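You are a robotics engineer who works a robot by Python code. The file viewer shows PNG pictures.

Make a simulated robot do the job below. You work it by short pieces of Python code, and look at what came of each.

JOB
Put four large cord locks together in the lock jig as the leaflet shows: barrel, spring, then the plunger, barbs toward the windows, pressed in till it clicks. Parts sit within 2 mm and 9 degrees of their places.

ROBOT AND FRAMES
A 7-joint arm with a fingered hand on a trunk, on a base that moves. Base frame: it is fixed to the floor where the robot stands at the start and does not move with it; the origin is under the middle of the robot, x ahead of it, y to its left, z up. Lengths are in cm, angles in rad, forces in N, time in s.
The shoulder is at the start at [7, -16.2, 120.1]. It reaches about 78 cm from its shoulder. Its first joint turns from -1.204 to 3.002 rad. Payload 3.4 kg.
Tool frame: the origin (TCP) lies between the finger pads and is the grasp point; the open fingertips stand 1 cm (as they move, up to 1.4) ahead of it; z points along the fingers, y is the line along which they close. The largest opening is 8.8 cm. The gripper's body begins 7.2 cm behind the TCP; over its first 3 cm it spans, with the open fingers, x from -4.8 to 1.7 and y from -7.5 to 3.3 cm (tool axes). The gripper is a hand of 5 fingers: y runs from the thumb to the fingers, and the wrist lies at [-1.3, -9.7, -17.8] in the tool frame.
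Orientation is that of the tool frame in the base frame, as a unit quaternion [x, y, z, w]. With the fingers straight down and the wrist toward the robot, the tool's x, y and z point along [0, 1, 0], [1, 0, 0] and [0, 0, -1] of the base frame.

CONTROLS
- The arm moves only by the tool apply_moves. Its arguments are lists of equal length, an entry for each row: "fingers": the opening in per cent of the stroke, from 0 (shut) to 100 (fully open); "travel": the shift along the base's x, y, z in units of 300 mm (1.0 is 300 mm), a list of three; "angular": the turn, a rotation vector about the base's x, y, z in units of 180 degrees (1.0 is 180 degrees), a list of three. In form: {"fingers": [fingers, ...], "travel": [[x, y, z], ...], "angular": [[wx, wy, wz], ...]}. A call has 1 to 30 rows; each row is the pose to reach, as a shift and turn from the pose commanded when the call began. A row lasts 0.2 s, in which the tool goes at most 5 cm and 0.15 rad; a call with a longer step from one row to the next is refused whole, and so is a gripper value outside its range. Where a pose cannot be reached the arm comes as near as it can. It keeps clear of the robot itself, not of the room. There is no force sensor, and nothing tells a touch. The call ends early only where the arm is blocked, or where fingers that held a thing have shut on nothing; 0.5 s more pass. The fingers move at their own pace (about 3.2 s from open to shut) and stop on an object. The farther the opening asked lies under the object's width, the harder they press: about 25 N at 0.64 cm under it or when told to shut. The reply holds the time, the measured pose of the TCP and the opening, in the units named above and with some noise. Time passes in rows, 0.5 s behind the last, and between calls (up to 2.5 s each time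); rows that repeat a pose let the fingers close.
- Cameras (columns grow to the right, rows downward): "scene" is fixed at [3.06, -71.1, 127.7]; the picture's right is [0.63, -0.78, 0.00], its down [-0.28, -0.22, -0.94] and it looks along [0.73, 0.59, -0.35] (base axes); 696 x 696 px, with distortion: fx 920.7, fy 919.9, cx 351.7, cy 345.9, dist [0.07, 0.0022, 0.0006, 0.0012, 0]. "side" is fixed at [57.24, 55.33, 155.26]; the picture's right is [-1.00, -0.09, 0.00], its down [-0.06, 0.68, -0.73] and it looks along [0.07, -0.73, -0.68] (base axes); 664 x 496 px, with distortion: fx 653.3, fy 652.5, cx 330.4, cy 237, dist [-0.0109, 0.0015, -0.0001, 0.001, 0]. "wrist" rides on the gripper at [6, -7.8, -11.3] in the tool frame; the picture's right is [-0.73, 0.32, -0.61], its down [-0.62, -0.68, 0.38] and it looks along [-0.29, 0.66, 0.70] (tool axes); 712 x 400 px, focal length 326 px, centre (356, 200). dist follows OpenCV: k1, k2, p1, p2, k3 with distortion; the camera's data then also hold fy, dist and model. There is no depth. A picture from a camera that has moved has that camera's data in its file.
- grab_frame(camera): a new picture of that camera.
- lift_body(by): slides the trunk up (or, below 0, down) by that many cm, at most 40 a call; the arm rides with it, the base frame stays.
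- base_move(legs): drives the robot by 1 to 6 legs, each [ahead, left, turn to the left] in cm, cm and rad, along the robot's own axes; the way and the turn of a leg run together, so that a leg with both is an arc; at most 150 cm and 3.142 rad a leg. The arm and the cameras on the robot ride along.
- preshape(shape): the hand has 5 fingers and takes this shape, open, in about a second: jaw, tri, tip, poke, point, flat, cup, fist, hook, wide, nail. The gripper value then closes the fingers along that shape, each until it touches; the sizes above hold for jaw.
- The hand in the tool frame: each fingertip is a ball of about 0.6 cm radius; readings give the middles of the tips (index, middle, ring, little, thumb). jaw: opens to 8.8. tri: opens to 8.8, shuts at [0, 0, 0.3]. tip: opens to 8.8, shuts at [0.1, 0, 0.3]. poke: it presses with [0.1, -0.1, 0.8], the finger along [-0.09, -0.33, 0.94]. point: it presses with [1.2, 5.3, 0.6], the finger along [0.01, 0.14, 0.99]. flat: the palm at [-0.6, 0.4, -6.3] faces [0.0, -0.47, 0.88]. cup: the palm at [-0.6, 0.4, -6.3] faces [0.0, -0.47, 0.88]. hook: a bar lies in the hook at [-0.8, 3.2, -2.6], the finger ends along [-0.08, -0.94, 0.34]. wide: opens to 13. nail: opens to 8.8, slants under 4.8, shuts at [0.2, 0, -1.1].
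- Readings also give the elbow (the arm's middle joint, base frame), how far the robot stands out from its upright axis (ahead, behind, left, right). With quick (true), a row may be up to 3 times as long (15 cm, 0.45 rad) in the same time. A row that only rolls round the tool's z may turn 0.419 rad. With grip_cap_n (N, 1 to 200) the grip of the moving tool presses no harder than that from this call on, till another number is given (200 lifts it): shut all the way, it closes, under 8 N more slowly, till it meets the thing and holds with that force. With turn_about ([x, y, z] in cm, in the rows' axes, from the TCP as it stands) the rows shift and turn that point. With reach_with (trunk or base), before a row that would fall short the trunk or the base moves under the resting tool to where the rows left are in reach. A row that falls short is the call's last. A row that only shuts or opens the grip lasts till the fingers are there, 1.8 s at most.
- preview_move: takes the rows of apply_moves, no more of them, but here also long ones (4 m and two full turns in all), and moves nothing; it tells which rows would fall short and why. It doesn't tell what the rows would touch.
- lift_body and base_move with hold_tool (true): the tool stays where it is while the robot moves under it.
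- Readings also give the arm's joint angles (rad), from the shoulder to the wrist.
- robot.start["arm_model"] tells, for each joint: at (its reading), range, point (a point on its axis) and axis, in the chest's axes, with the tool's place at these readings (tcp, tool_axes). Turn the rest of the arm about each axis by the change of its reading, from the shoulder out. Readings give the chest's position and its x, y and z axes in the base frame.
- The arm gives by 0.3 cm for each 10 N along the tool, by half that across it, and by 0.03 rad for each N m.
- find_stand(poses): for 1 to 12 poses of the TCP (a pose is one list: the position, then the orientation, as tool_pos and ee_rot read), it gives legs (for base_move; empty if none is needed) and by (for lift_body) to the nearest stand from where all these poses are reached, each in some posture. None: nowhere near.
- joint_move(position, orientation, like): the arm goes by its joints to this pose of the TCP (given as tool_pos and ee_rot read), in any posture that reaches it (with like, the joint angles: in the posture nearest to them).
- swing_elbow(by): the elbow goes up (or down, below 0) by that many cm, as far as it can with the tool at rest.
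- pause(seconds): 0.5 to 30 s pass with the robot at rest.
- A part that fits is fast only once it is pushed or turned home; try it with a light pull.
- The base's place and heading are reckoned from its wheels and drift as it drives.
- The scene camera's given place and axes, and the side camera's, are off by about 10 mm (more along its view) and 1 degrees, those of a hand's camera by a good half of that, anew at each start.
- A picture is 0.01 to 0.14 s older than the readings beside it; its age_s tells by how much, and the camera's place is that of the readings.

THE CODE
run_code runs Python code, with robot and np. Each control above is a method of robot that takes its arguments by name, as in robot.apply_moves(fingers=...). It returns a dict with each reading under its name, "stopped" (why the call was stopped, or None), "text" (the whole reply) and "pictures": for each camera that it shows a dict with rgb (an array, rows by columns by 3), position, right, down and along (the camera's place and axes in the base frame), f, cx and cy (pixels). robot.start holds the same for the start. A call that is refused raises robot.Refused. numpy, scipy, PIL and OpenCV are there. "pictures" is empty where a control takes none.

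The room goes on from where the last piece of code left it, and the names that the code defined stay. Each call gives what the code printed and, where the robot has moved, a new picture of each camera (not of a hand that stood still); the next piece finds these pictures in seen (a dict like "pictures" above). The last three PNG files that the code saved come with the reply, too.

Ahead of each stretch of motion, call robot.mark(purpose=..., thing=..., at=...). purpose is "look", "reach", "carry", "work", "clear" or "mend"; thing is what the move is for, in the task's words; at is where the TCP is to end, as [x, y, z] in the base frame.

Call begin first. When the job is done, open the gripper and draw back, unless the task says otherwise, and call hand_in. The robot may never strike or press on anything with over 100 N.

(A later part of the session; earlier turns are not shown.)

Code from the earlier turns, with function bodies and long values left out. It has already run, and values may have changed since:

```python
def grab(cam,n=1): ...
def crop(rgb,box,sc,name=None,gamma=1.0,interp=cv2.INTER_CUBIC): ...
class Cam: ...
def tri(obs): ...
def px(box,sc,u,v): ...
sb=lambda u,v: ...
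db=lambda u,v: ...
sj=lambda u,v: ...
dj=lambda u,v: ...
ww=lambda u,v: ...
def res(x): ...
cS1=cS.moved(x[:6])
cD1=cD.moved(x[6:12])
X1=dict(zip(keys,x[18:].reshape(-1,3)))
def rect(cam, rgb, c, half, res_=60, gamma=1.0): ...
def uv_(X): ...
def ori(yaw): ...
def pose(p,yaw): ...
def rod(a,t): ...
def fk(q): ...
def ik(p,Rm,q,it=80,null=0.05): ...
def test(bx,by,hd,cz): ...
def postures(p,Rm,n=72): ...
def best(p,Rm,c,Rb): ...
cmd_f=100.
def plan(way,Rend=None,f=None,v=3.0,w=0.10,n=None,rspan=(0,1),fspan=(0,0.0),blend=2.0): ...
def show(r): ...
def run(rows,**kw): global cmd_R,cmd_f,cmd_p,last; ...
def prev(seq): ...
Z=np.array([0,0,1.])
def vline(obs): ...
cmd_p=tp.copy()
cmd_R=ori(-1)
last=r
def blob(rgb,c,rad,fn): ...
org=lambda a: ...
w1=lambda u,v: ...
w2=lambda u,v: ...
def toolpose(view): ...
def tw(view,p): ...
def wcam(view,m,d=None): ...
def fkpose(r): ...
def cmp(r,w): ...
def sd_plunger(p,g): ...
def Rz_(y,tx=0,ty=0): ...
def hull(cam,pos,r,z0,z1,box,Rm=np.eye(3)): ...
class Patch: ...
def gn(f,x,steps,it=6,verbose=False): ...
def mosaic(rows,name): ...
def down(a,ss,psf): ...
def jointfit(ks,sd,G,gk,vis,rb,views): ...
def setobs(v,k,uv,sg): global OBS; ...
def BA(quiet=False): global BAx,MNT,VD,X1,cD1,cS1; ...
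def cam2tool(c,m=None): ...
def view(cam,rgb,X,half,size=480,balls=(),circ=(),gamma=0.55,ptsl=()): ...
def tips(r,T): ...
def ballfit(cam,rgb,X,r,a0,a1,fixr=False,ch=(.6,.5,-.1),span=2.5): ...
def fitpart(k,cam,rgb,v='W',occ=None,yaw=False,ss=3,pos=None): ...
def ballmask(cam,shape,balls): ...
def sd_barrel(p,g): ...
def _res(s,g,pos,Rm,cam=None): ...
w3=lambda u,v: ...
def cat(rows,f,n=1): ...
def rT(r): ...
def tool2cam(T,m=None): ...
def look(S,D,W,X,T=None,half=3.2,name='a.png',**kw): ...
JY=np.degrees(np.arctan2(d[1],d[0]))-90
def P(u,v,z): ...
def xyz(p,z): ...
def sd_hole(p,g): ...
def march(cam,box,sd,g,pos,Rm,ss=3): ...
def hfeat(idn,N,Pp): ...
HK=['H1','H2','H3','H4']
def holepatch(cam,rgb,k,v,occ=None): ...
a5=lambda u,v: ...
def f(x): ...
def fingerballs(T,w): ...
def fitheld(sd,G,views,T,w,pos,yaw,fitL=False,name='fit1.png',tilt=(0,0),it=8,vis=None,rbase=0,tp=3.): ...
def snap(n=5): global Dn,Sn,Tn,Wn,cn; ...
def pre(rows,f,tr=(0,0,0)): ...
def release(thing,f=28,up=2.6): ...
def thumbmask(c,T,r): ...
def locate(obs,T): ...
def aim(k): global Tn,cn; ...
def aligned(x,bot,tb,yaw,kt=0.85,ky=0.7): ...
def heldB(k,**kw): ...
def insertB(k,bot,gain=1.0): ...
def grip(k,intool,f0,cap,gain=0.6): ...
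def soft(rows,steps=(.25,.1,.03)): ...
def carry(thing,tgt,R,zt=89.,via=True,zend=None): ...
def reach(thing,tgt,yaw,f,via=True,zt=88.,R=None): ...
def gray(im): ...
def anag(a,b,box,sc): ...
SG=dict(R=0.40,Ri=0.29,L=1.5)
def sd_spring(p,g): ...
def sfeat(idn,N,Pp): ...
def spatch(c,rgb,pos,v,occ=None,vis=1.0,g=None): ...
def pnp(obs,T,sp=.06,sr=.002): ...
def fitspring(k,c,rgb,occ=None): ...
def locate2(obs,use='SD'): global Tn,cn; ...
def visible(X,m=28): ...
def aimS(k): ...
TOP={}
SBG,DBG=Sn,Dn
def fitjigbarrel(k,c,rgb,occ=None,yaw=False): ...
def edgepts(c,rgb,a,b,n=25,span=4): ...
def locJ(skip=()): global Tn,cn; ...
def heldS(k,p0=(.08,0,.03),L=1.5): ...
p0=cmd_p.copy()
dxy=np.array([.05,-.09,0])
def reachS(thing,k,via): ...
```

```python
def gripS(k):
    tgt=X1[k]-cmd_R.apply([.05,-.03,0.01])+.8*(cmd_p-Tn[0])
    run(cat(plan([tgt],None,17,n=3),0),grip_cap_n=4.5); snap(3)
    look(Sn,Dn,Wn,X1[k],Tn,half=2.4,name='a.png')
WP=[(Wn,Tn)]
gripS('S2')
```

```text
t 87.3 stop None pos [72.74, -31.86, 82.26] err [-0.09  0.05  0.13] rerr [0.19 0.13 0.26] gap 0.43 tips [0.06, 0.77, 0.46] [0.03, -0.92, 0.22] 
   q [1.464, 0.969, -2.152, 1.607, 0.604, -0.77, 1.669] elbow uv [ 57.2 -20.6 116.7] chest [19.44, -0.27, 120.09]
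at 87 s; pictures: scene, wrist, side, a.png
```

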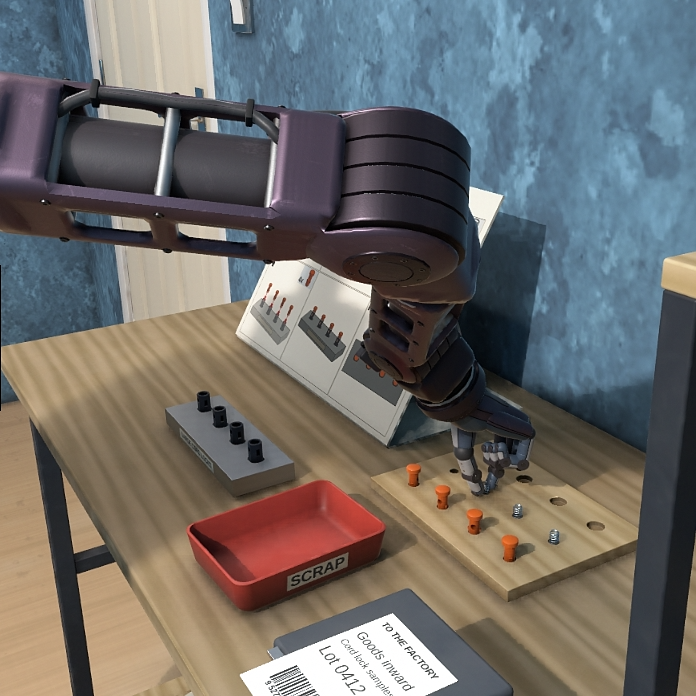

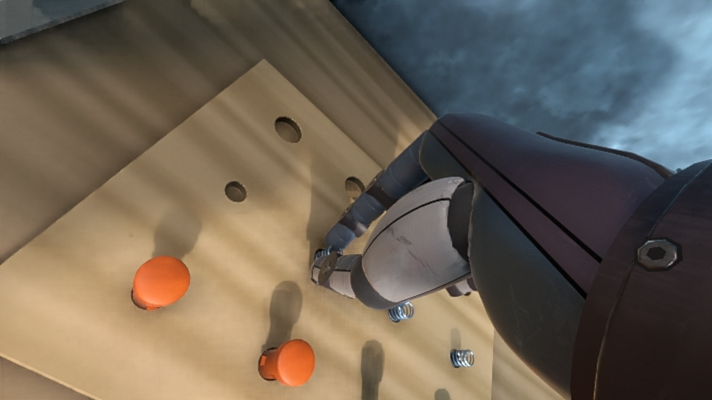

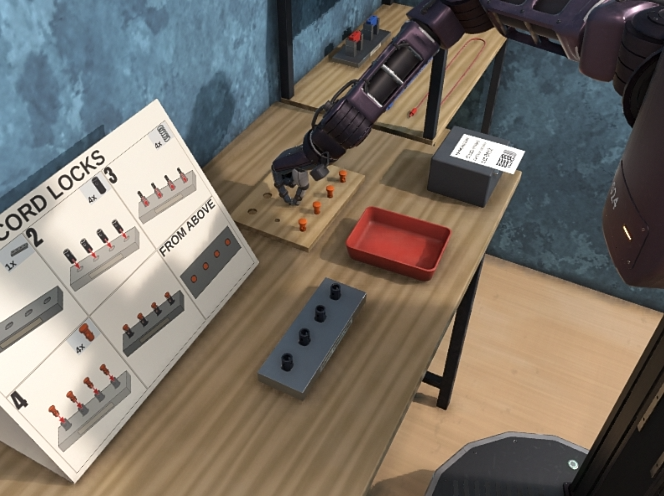

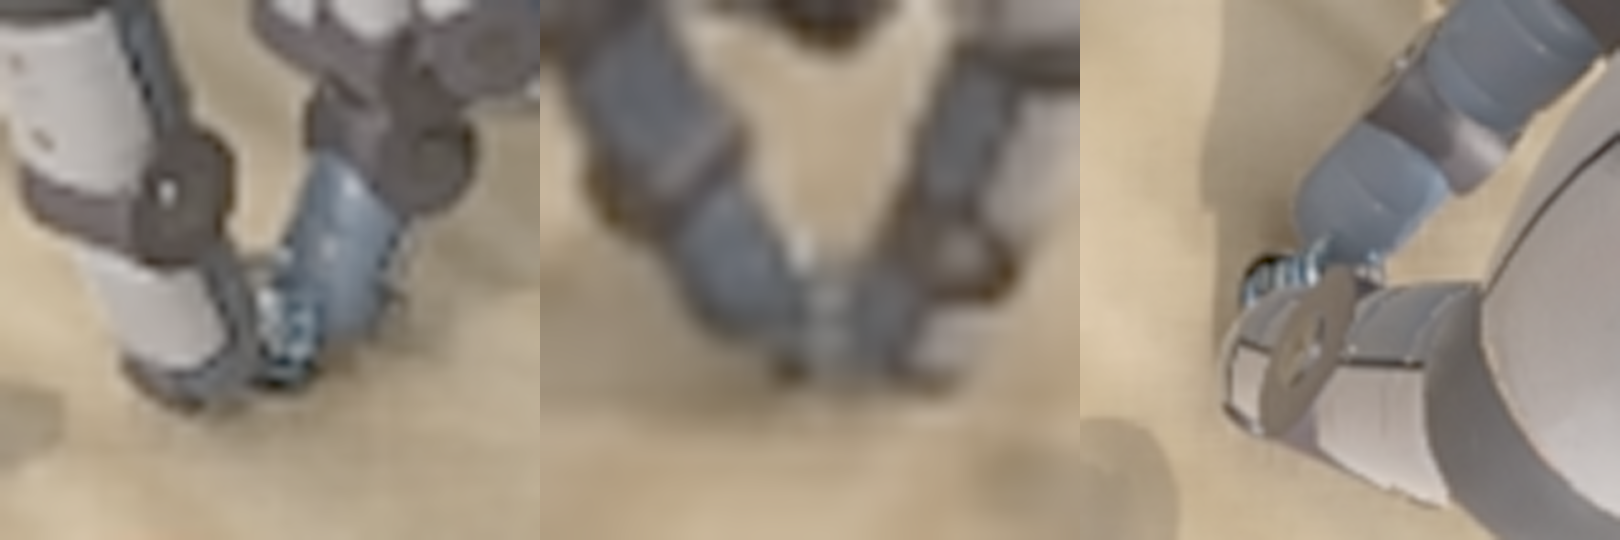

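```python
def heldS(k,p0=(.07,-.03,0.),L=1.5):
    pos=Tn[0]+Tn[1]@np.array(p0); ps=[]
    for v,c,im,bg in [('S',cS1,Sn,SBG),('D',cD1,Dn,DBG),('W',cn,Wn,None)]:
        occ=ballmask(c,im['rgb'].shape,[(p,r-.13 if i<6 else r+.05) for i,(p,r) in enumerate(fingerballs(Tn,.4))])
        pa=Patch(c,im['rgb'],sd_spring,SG,pos,L+.1,rbase=0,occ=occ,ss=4,sig=(.6,0),bg=None if bg is None else bg['rgb']); pa.feat=lambda idn,N,Pp:[idn>=0,(idn>=0)*Pp[...,2]*.3]
        pa.m&=hull(c,pos,.72,-.7,-L-.15,pa.box)
        if v=='W': pa.poly=[pa.poly[0],hull(c,TOP[k],.71,0,-2,pa.box)*1.,hull(c,TOP[k],.5,0,-.01,pa.box)*1.]
        else: pa.poly=[pa.poly[0]]+pa.poly[6:]
        ps.append(pa)
    g=dict(SG,L=L,Ri=0.0)
    f=lambda y:np.concatenate([pa.res(g,pos+y[:3],np.eye(3))*np.tile([.35,1.3,1.3],pa.m.sum()) for pa in ps]+[y[:3]/.04])
    y,s,e=gn(f,np.zeros(3),[.04]*3,it=8); top=pos+y[:3]; bot=top-Z*L
    print('bot in tool',(Tn[1].T@(bot-Tn[0])).round(2),'bot-mouth',(bot-TOP[k]).round(2))
    look(Sn,Dn,Wn,TOP[k]+.8*Z,Tn,half=2.0,name='a.png',circ=[(TOP[k],.5),(bot,.385),(top,.385)])
    return top,bot
def carry(thing,tgt,R,zt=89.,via=True,zend=None):
    p0=cmd_p.copy(); rows=soft(plan([xyz(cmd_p,zt)]+([P(71,7,zt+.3)] if via else [])+[xyz(tgt,zend or zt-.5),tgt+.38*Z],R,None,v=3.0,w=.13,rspan=(0.1,0.88),blend=2.5))
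    z1=rows['travel'][0][2]*30; rows=pre(rows,cmd_f,(0,0,z1*.4))
    t=robot.preview_move(**rows)['text']
    if not t.startswith('every'): print(t); return
    robot.mark(purpose='carry',thing=thing,at=tgt.round(1).tolist())
    return run(rows)
carry('second spring',TOP['H2']+[0,-.08,2.05],ori(JY),zt=87.3,via=False,zend=88); snap(); locJ(); top,bot=heldS('H2')
mosaic([[view(cn,Wn['rgb'],TOP['H1']-.7*Z,1.8,500,gamma=.45)]],'b.png')
```

```text
t 91.7 stop None pos [66.41, -1.32, 86.22] err [-0.11 -0.02 -0.03] rerr [0.13 0.22 0.26] gap 0.38 tips [0.06, 0.77, 0.46] [0.14, -0.91, 0.34] 
   q [1.536, 0.25, -2.128, 1.871, 0.787, -1.417, 2.265] elbow uv [ 60.8   1.3 117.4] chest [19.53, -0.13, 120.35]
locJ [66.53 -1.37 86.29] d [ 0.06 -0.03  0.04] cmd-tool [-0.01  0.08 -0.04] res [0.  0.1 0.1 0.1] edge 0.34
bot in tool [ 0.07 -0.02  1.5 ] bot-mouth [ 0.02 -0.08  0.59]
at 92 s; pictures: scene, wrist, side, a.png, b.png
```

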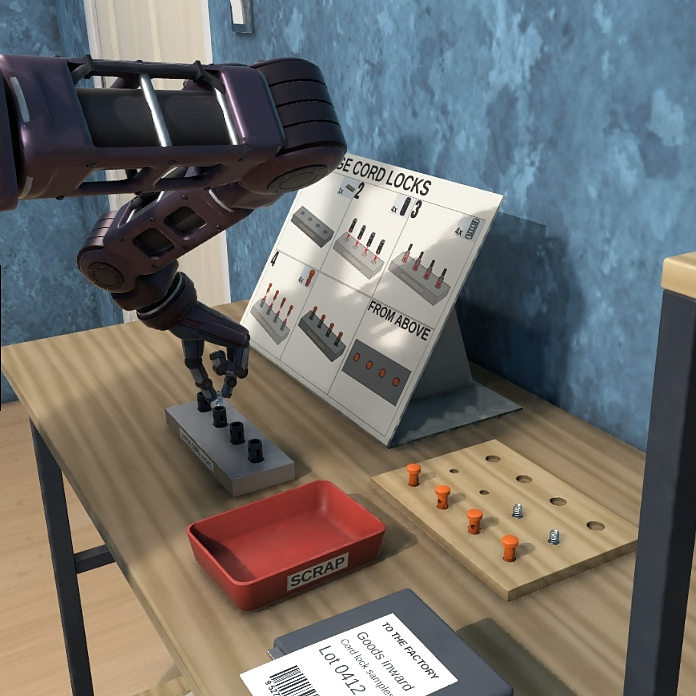

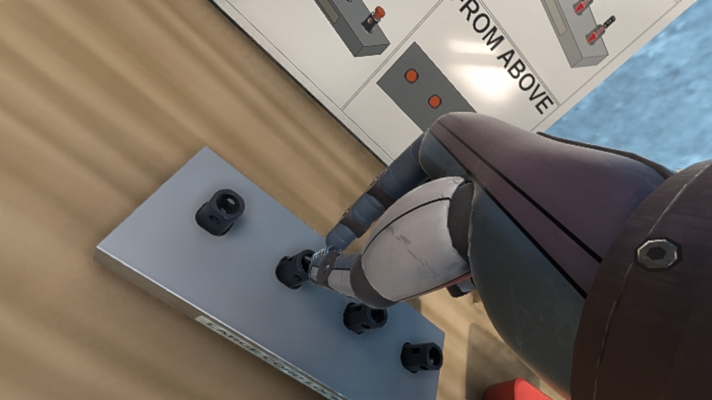

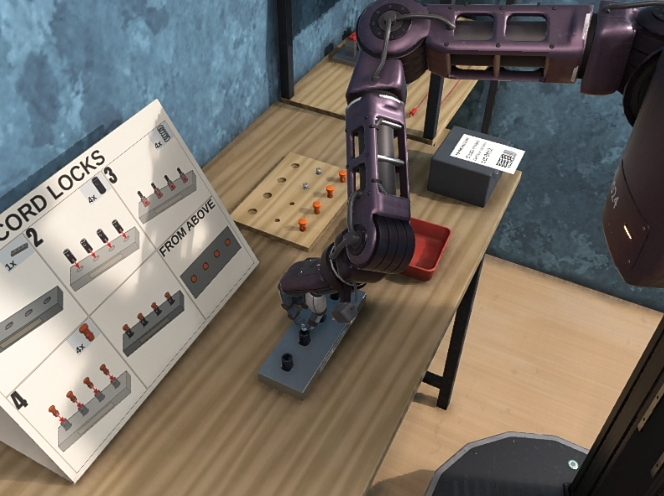

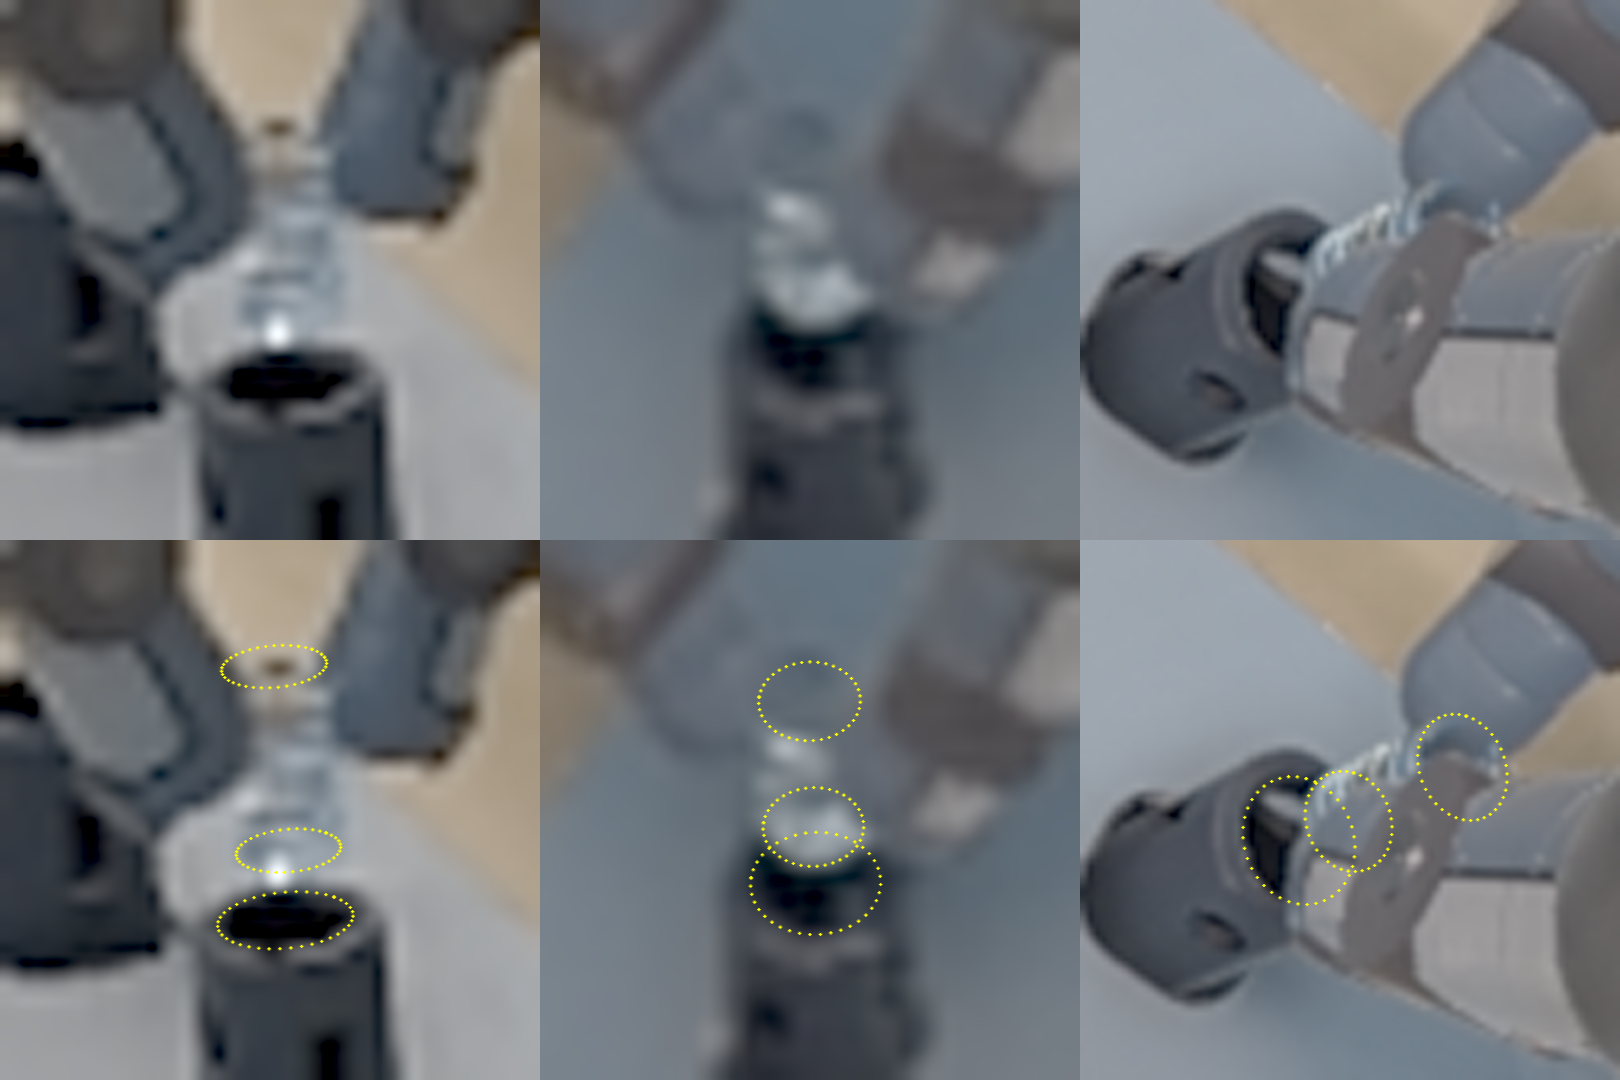

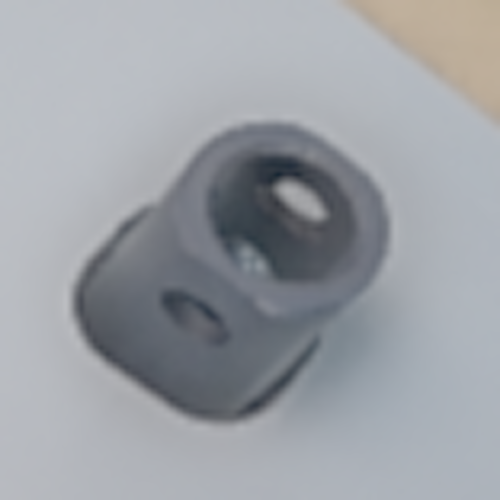

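```python
def insertS(k,dxy):
    p0=cmd_p.copy(); dxy=np.array([dxy[0],dxy[1],0]); dz=TOP[k][2]+.92-Tn[0][2]
    run(plan([p0+dxy-.2*Z,p0+dxy+dz*Z],v=.35,blend=.1)); snap(3); locJ()
    look(Sn,Dn,Wn,TOP[k]+.3*Z,Tn,half=2.0,name='a.png')
insertS('H2',[-.04,.07])
```

```text
t 93.0 stop None pos [66.57, -1.34, 85.03] err [ 0.09 -0.11 -0.04] rerr [0.13 0.22 0.26] gap 0.47 tips [0.06, 0.77, 0.46] [0.11, -0.9, 0.24] 
   q [1.56, 0.201, -2.21, 1.841, 0.798, -1.354, 2.323] elbow uv [ 60.6   2.4 118.3] chest [19.54, -0.06, 120.31]
locJ [66.52 -1.25 85.07] d [-0.    0.03  0.03] cmd-tool [-0.05  0.03  0.  ] res [-0.   0.1  0.1  0.1] edge 0.38
at 93 s; pictures: scene, wrist, side, a.png
```

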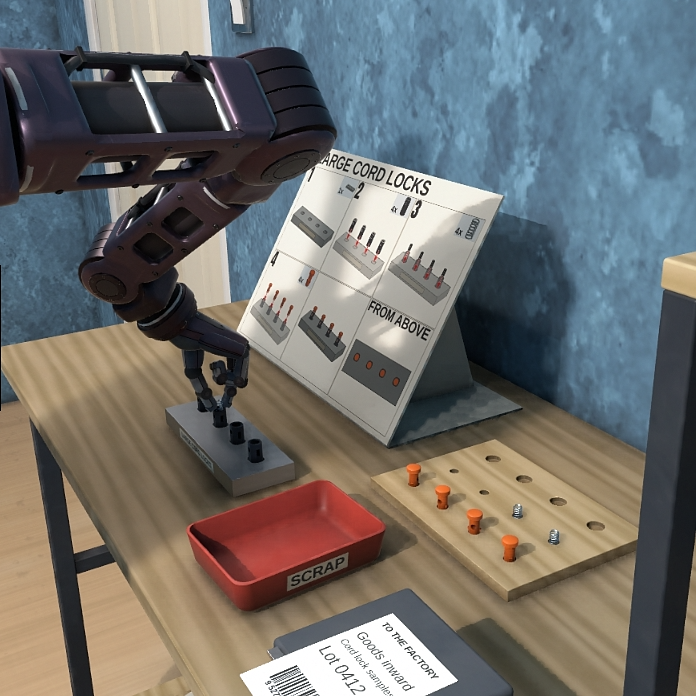

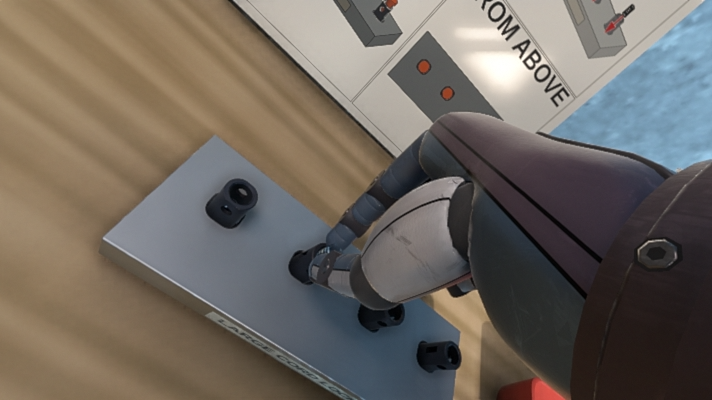

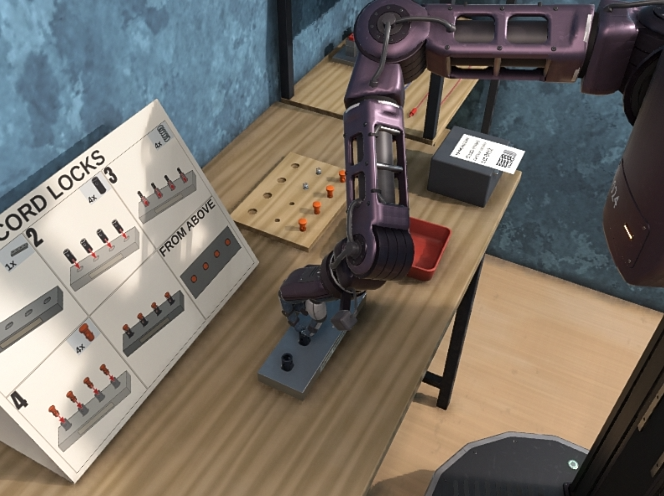

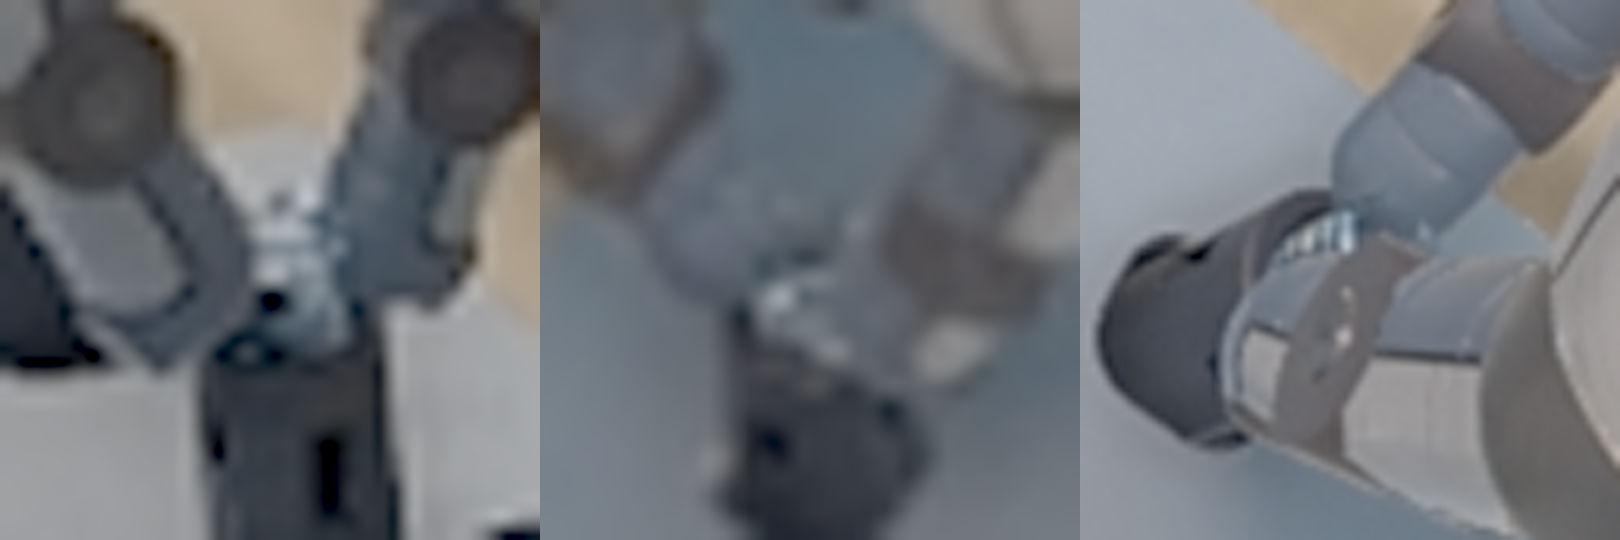

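```python
def reachS(thing,k,via):
    r=reach(thing,xyz(X1[k],82.6)+[-.02,-.02,0],JY,21,via=via,zt=86.8)
    if r:
        snap(4); aimS(k); WP.append((Wn,Tn))
        look(Sn,Dn,Wn,X1[k],Tn,half=2.4,name='a.png')
release('second spring',21,1.5); snap(2); look(Sn,Dn,Wn,TOP['H2']-.5*Z,Tn,half=2.0,name='b.png')
reachS('third spring','S3',False)
```

```text
t 94.6 stop None pos [66.44, -1.14, 86.59] err [-0.04  0.09  0.02] rerr [0.19 0.13 0.26] gap 1.75 tips [-0.06, 1.44, 0.44] [0.07, -1.61, 0.31] 
   q [1.59, 0.213, -2.187, 1.871, 0.824, -1.372, 2.311] elbow uv [ 60.7   2.3 119.4] chest [19.53, -0.06, 120.31]
t 98.7 stop None pos [70.87, -36.53, 82.56] err [-0.01 -0.05 -0.04] rerr [0.19 0.13 0.26] gap 1.75 tips [-0.06, 1.44, 0.44] [0.07, -1.61, 0.31] 
   q [1.461, 1.086, -2.155, 1.6, 0.6, -0.681, 1.585] elbow uv [ 55.4 -23.8 117.1] chest [19.48, -0.34, 120.39]
tool [ 70.88 -36.49  82.57] d [-0.01  0.03  0.03] index [-0.01  1.5   0.38] cmd-tool [0.   0.01 0.03] res [ 0.2  1.2 -0.4  0.   0.4 -0.6  0.5 -0.1  0.1  0.7  0.   0.3]
S3 in tool [0.03 0.01 0.36]
at 99 s; pictures: scene, wrist, side, b.png, a.png
```

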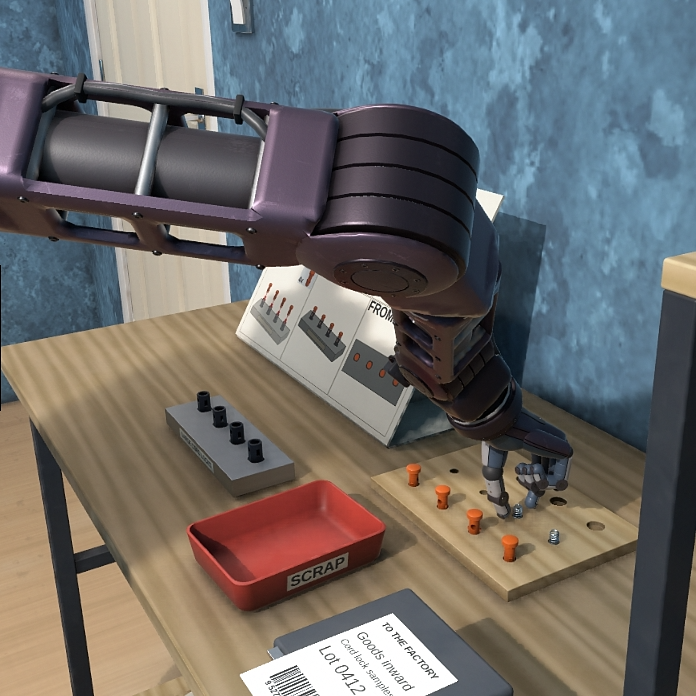

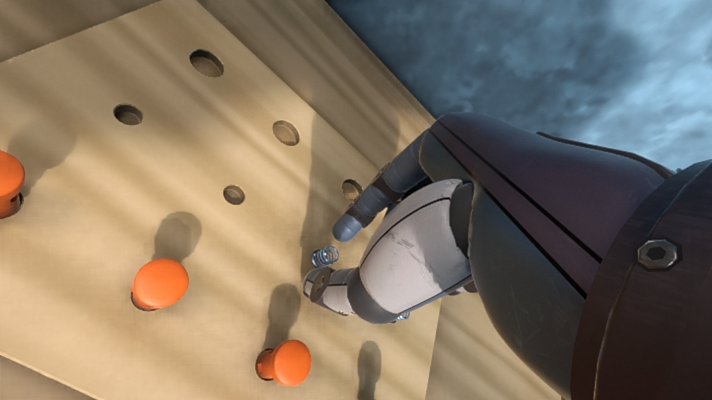

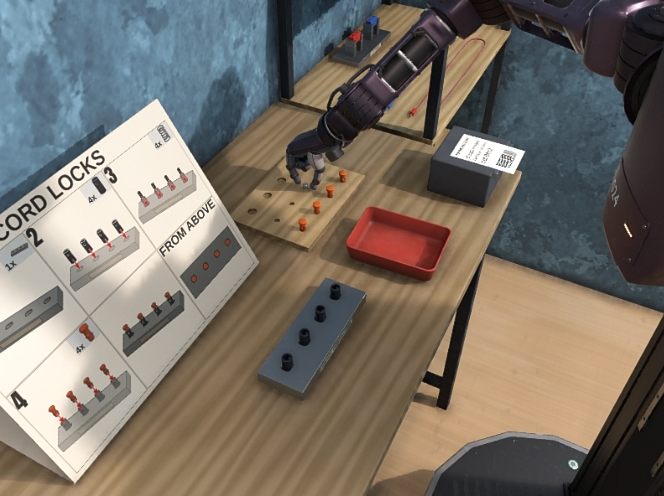

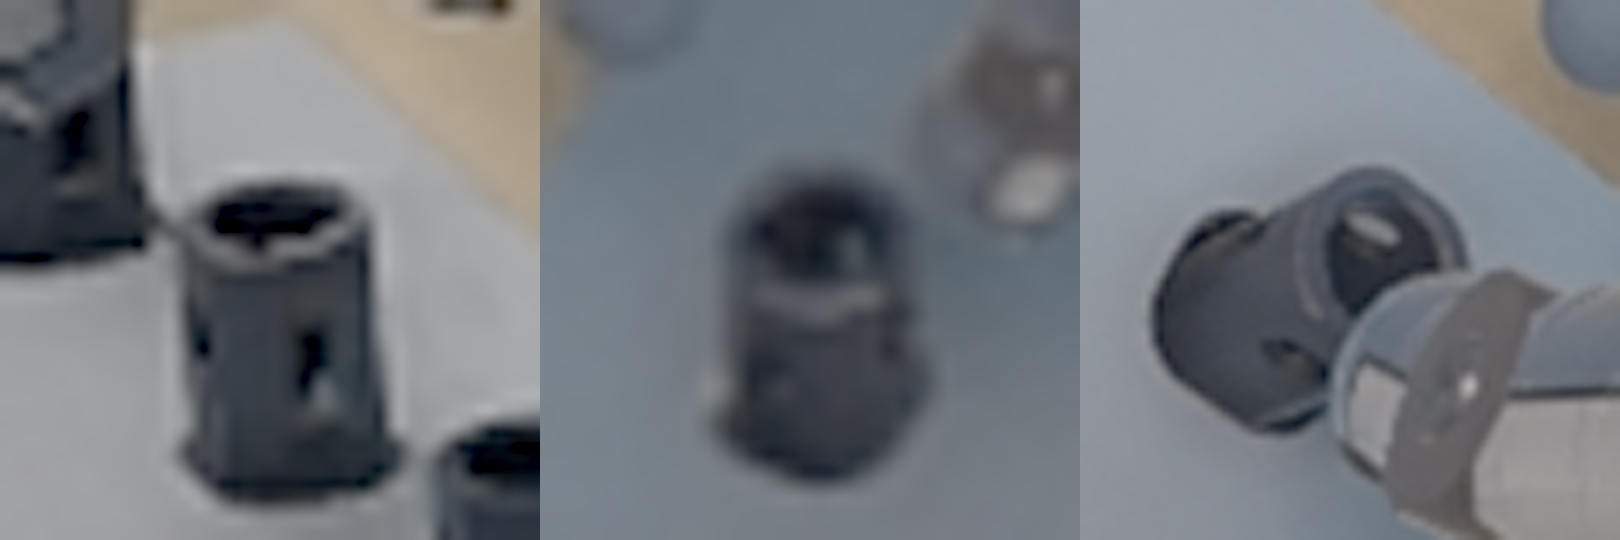

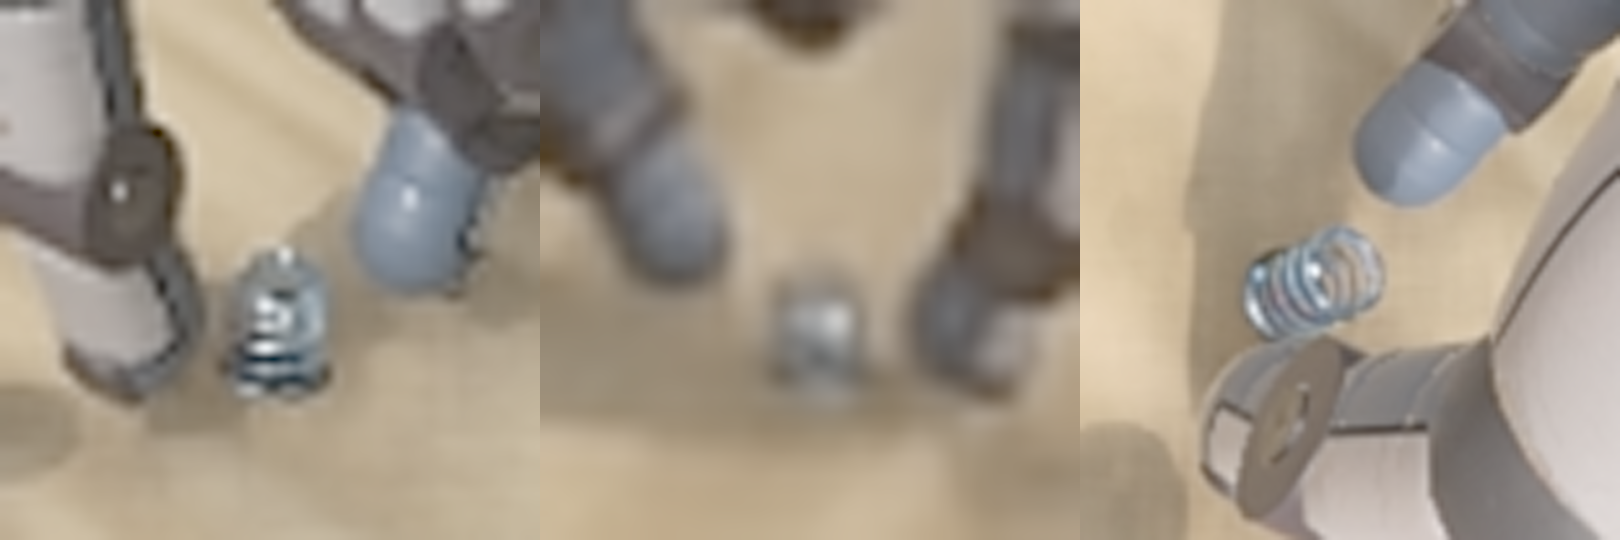

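```python
gripS('S3')
```

```text
t 100.6 stop None pos [70.79, -36.49, 82.19] err [-0.12  0.02 -0.05] rerr [0.19 0.13 0.26] gap 0.91 tips [0.13, 0.81, 0.33] [-0.04, -0.88, 0.2] 
   q [1.45, 1.082, -2.152, 1.593, 0.593, -0.675, 1.592] elbow uv [ 55.4 -23.7 116.9] chest [19.48, -0.34, 120.39]
at 101 s; pictures: scene, wrist, side, a.png
```

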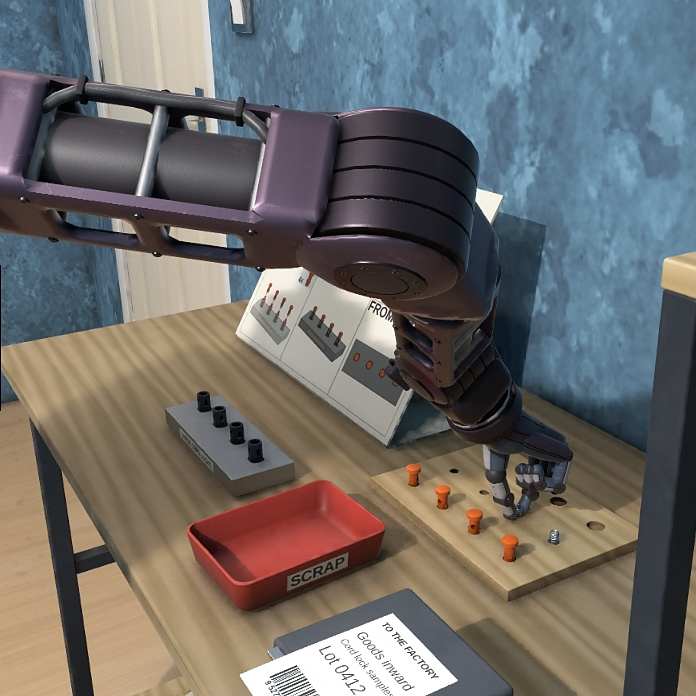

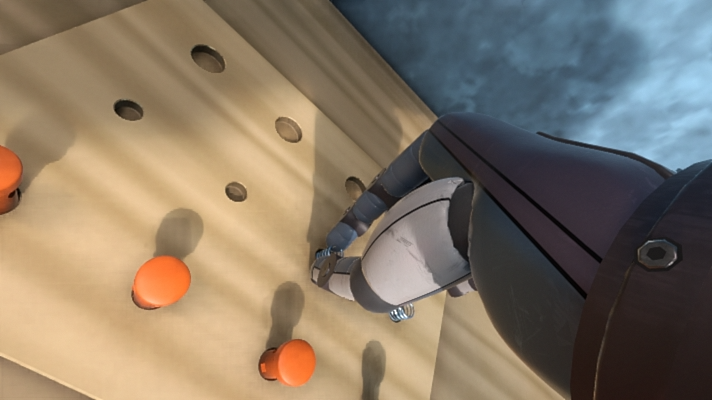

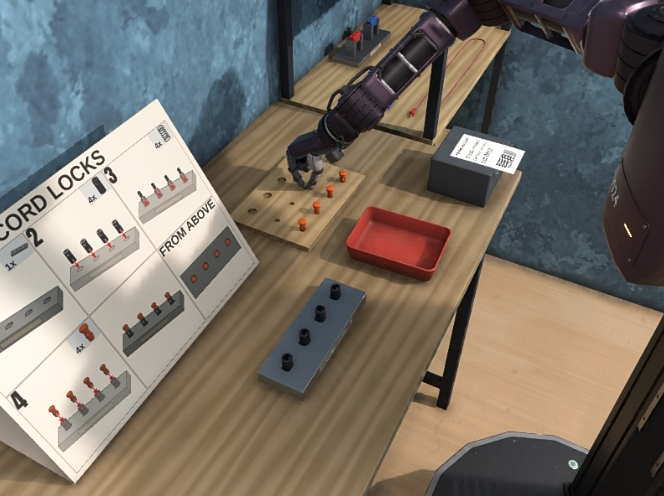

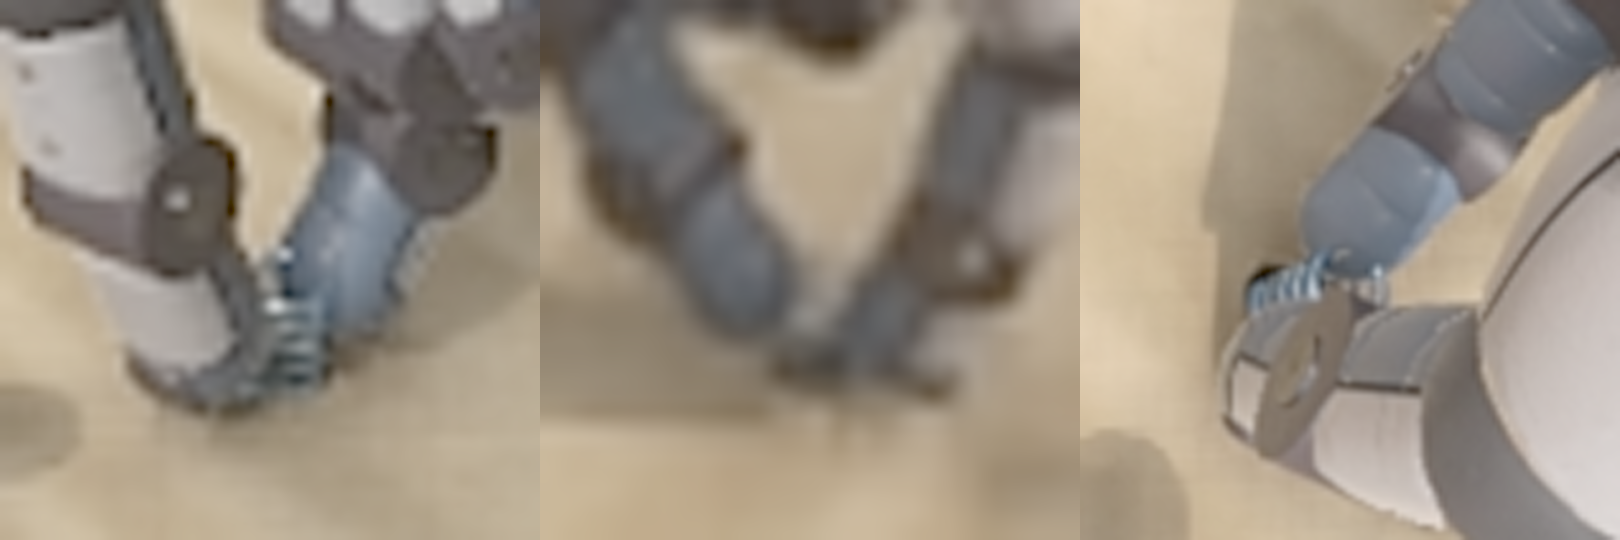

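```python
r=carry('third spring',TOP['H3']+[-.04,-.06,2.05],ori(JY),zt=87.3,via=False,zend=88)
if r:
    snap(); locJ(); top,bot=heldS('H3')
    mosaic([[view(cn,Wn['rgb'],TOP[k]-.7*Z,1.8,500,gamma=.45) for k in HK[:2]]],'b.png')
```

```text
t 105.3 stop None pos [64.77, -5.81, 86.14] err [ 0.01 -0.07 -0.09] rerr [0.19 0.13 0.26] gap 0.71 tips [0.13, 0.81, 0.33] [0.1, -0.91, 0.2] 
   q [1.63, 0.325, -2.278, 2.016, 0.747, -1.351, 2.377] elbow uv [ 61.2  -1.7 120.4] chest [19.54, -0.23, 120.39]
locJ [64.82 -5.73 86.23] d [0.03 0.04 0.06] cmd-tool [-0.06 -0.    0.  ] res [ 0.1  0.1 -0.2 -0. ] edge 0.37
bot in tool [ 0.12 -0.03  1.5 ] bot-mouth [0.03 0.06 0.55]
at 105 s; pictures: scene, wrist, side, a.png, b.png
```

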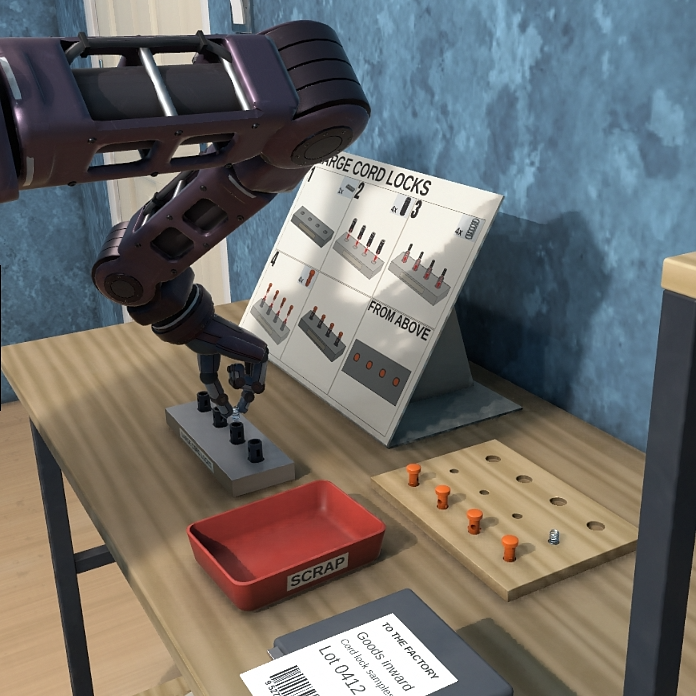

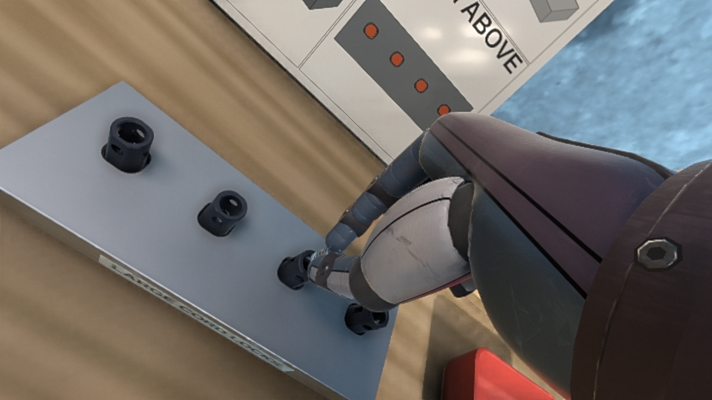

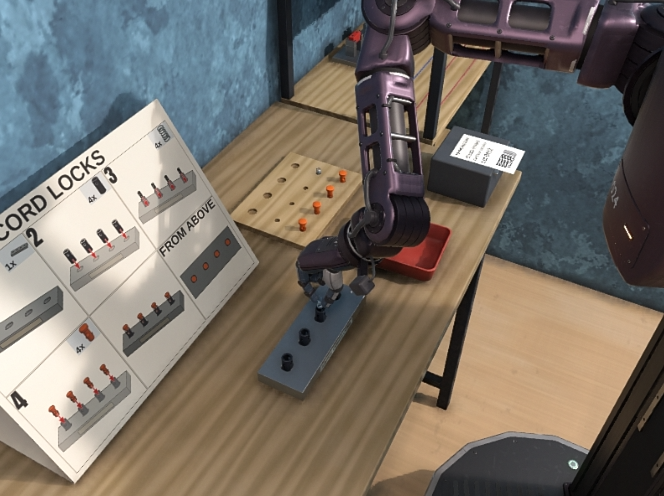

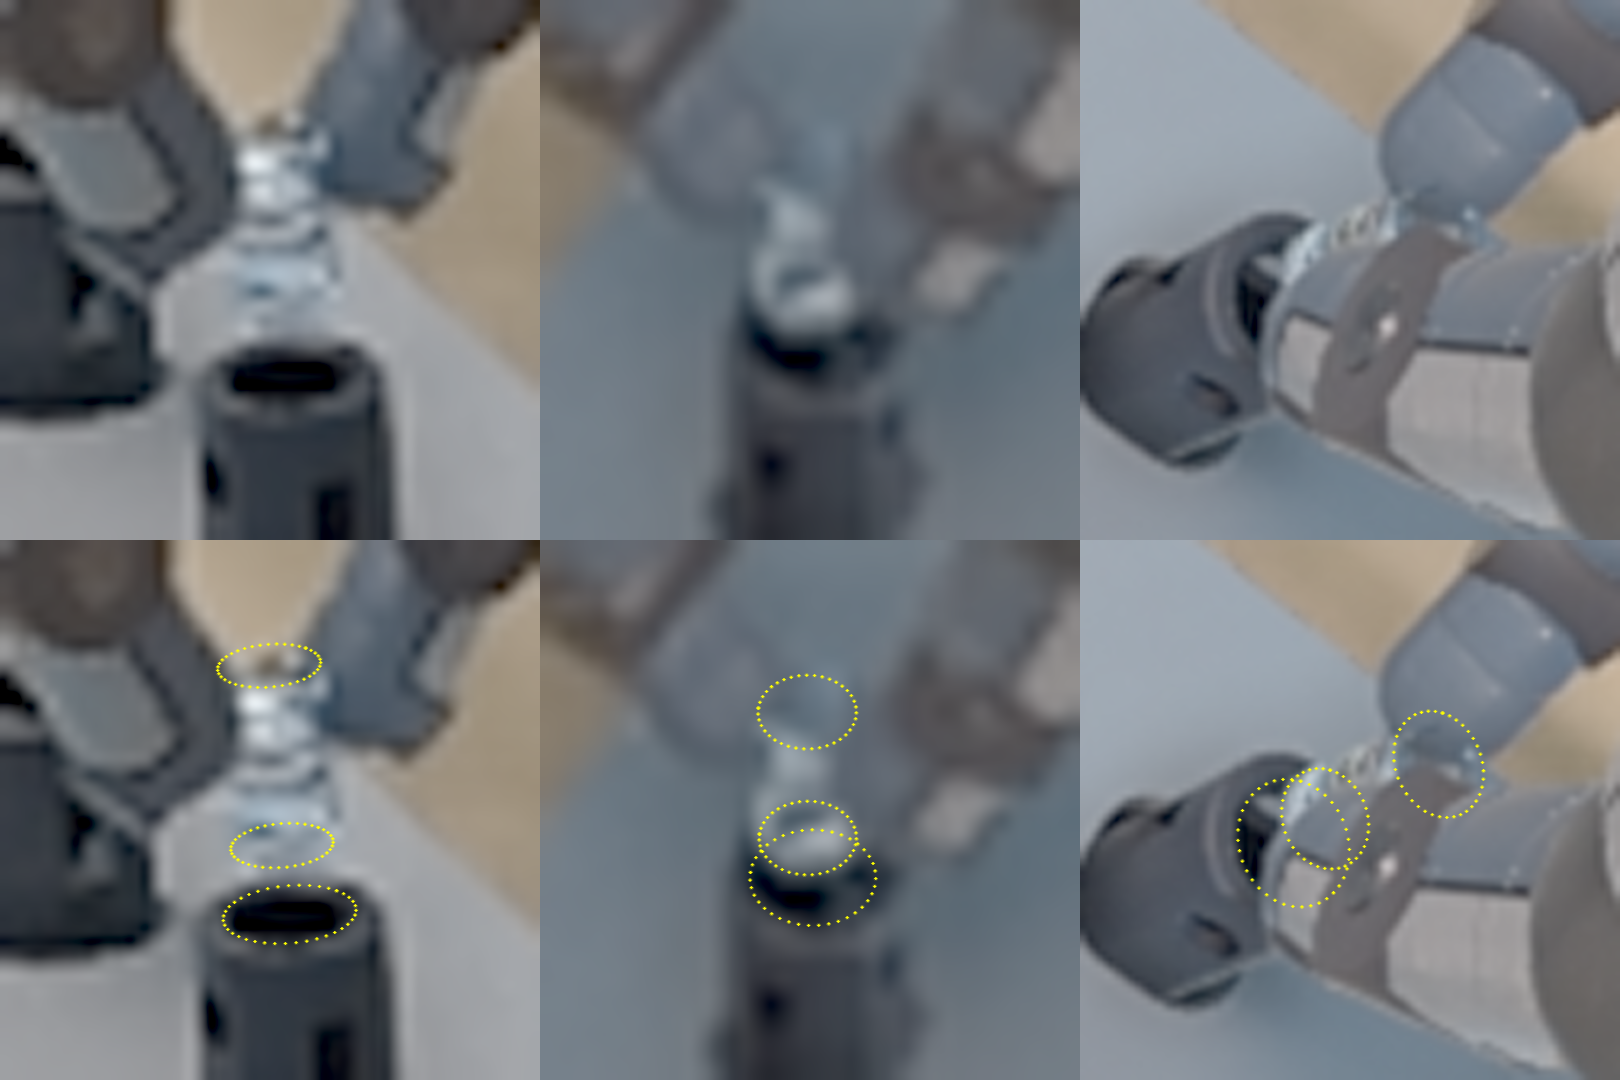

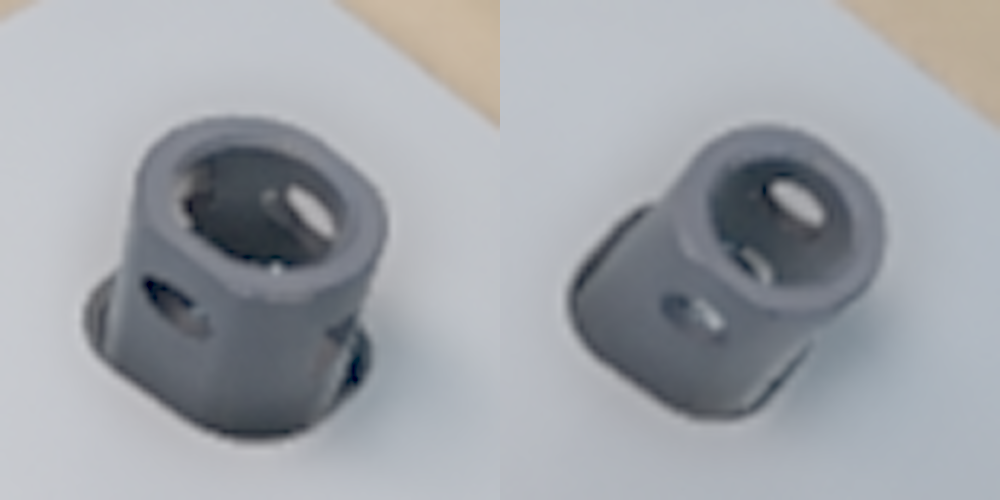

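```python
WJ=[(Wn,Tn)]
insertS('H3',[-.04,-.03])
```

```text
t 106.6 stop None pos [64.69, -5.69, 85.26] err [-0.03  0.08  0.15] rerr [0.19 0.13 0.26] gap 0.53 tips [0.13, 0.81, 0.33] [0.04, -0.89, 0.17] 
   q [1.6, 0.319, -2.283, 1.995, 0.723, -1.349, 2.384] elbow uv [ 61.2  -1.5 119.5] chest [19.55, -0.24, 120.39]
locJ [64.75 -5.72 85.19] d [ 0.04  0.   -0.06] cmd-tool [-0.03 -0.04 -0.08] res [ 0.2  0.2 -0.4 -0.1] edge 0.34
at 107 s; pictures: scene, wrist, side, a.png
```

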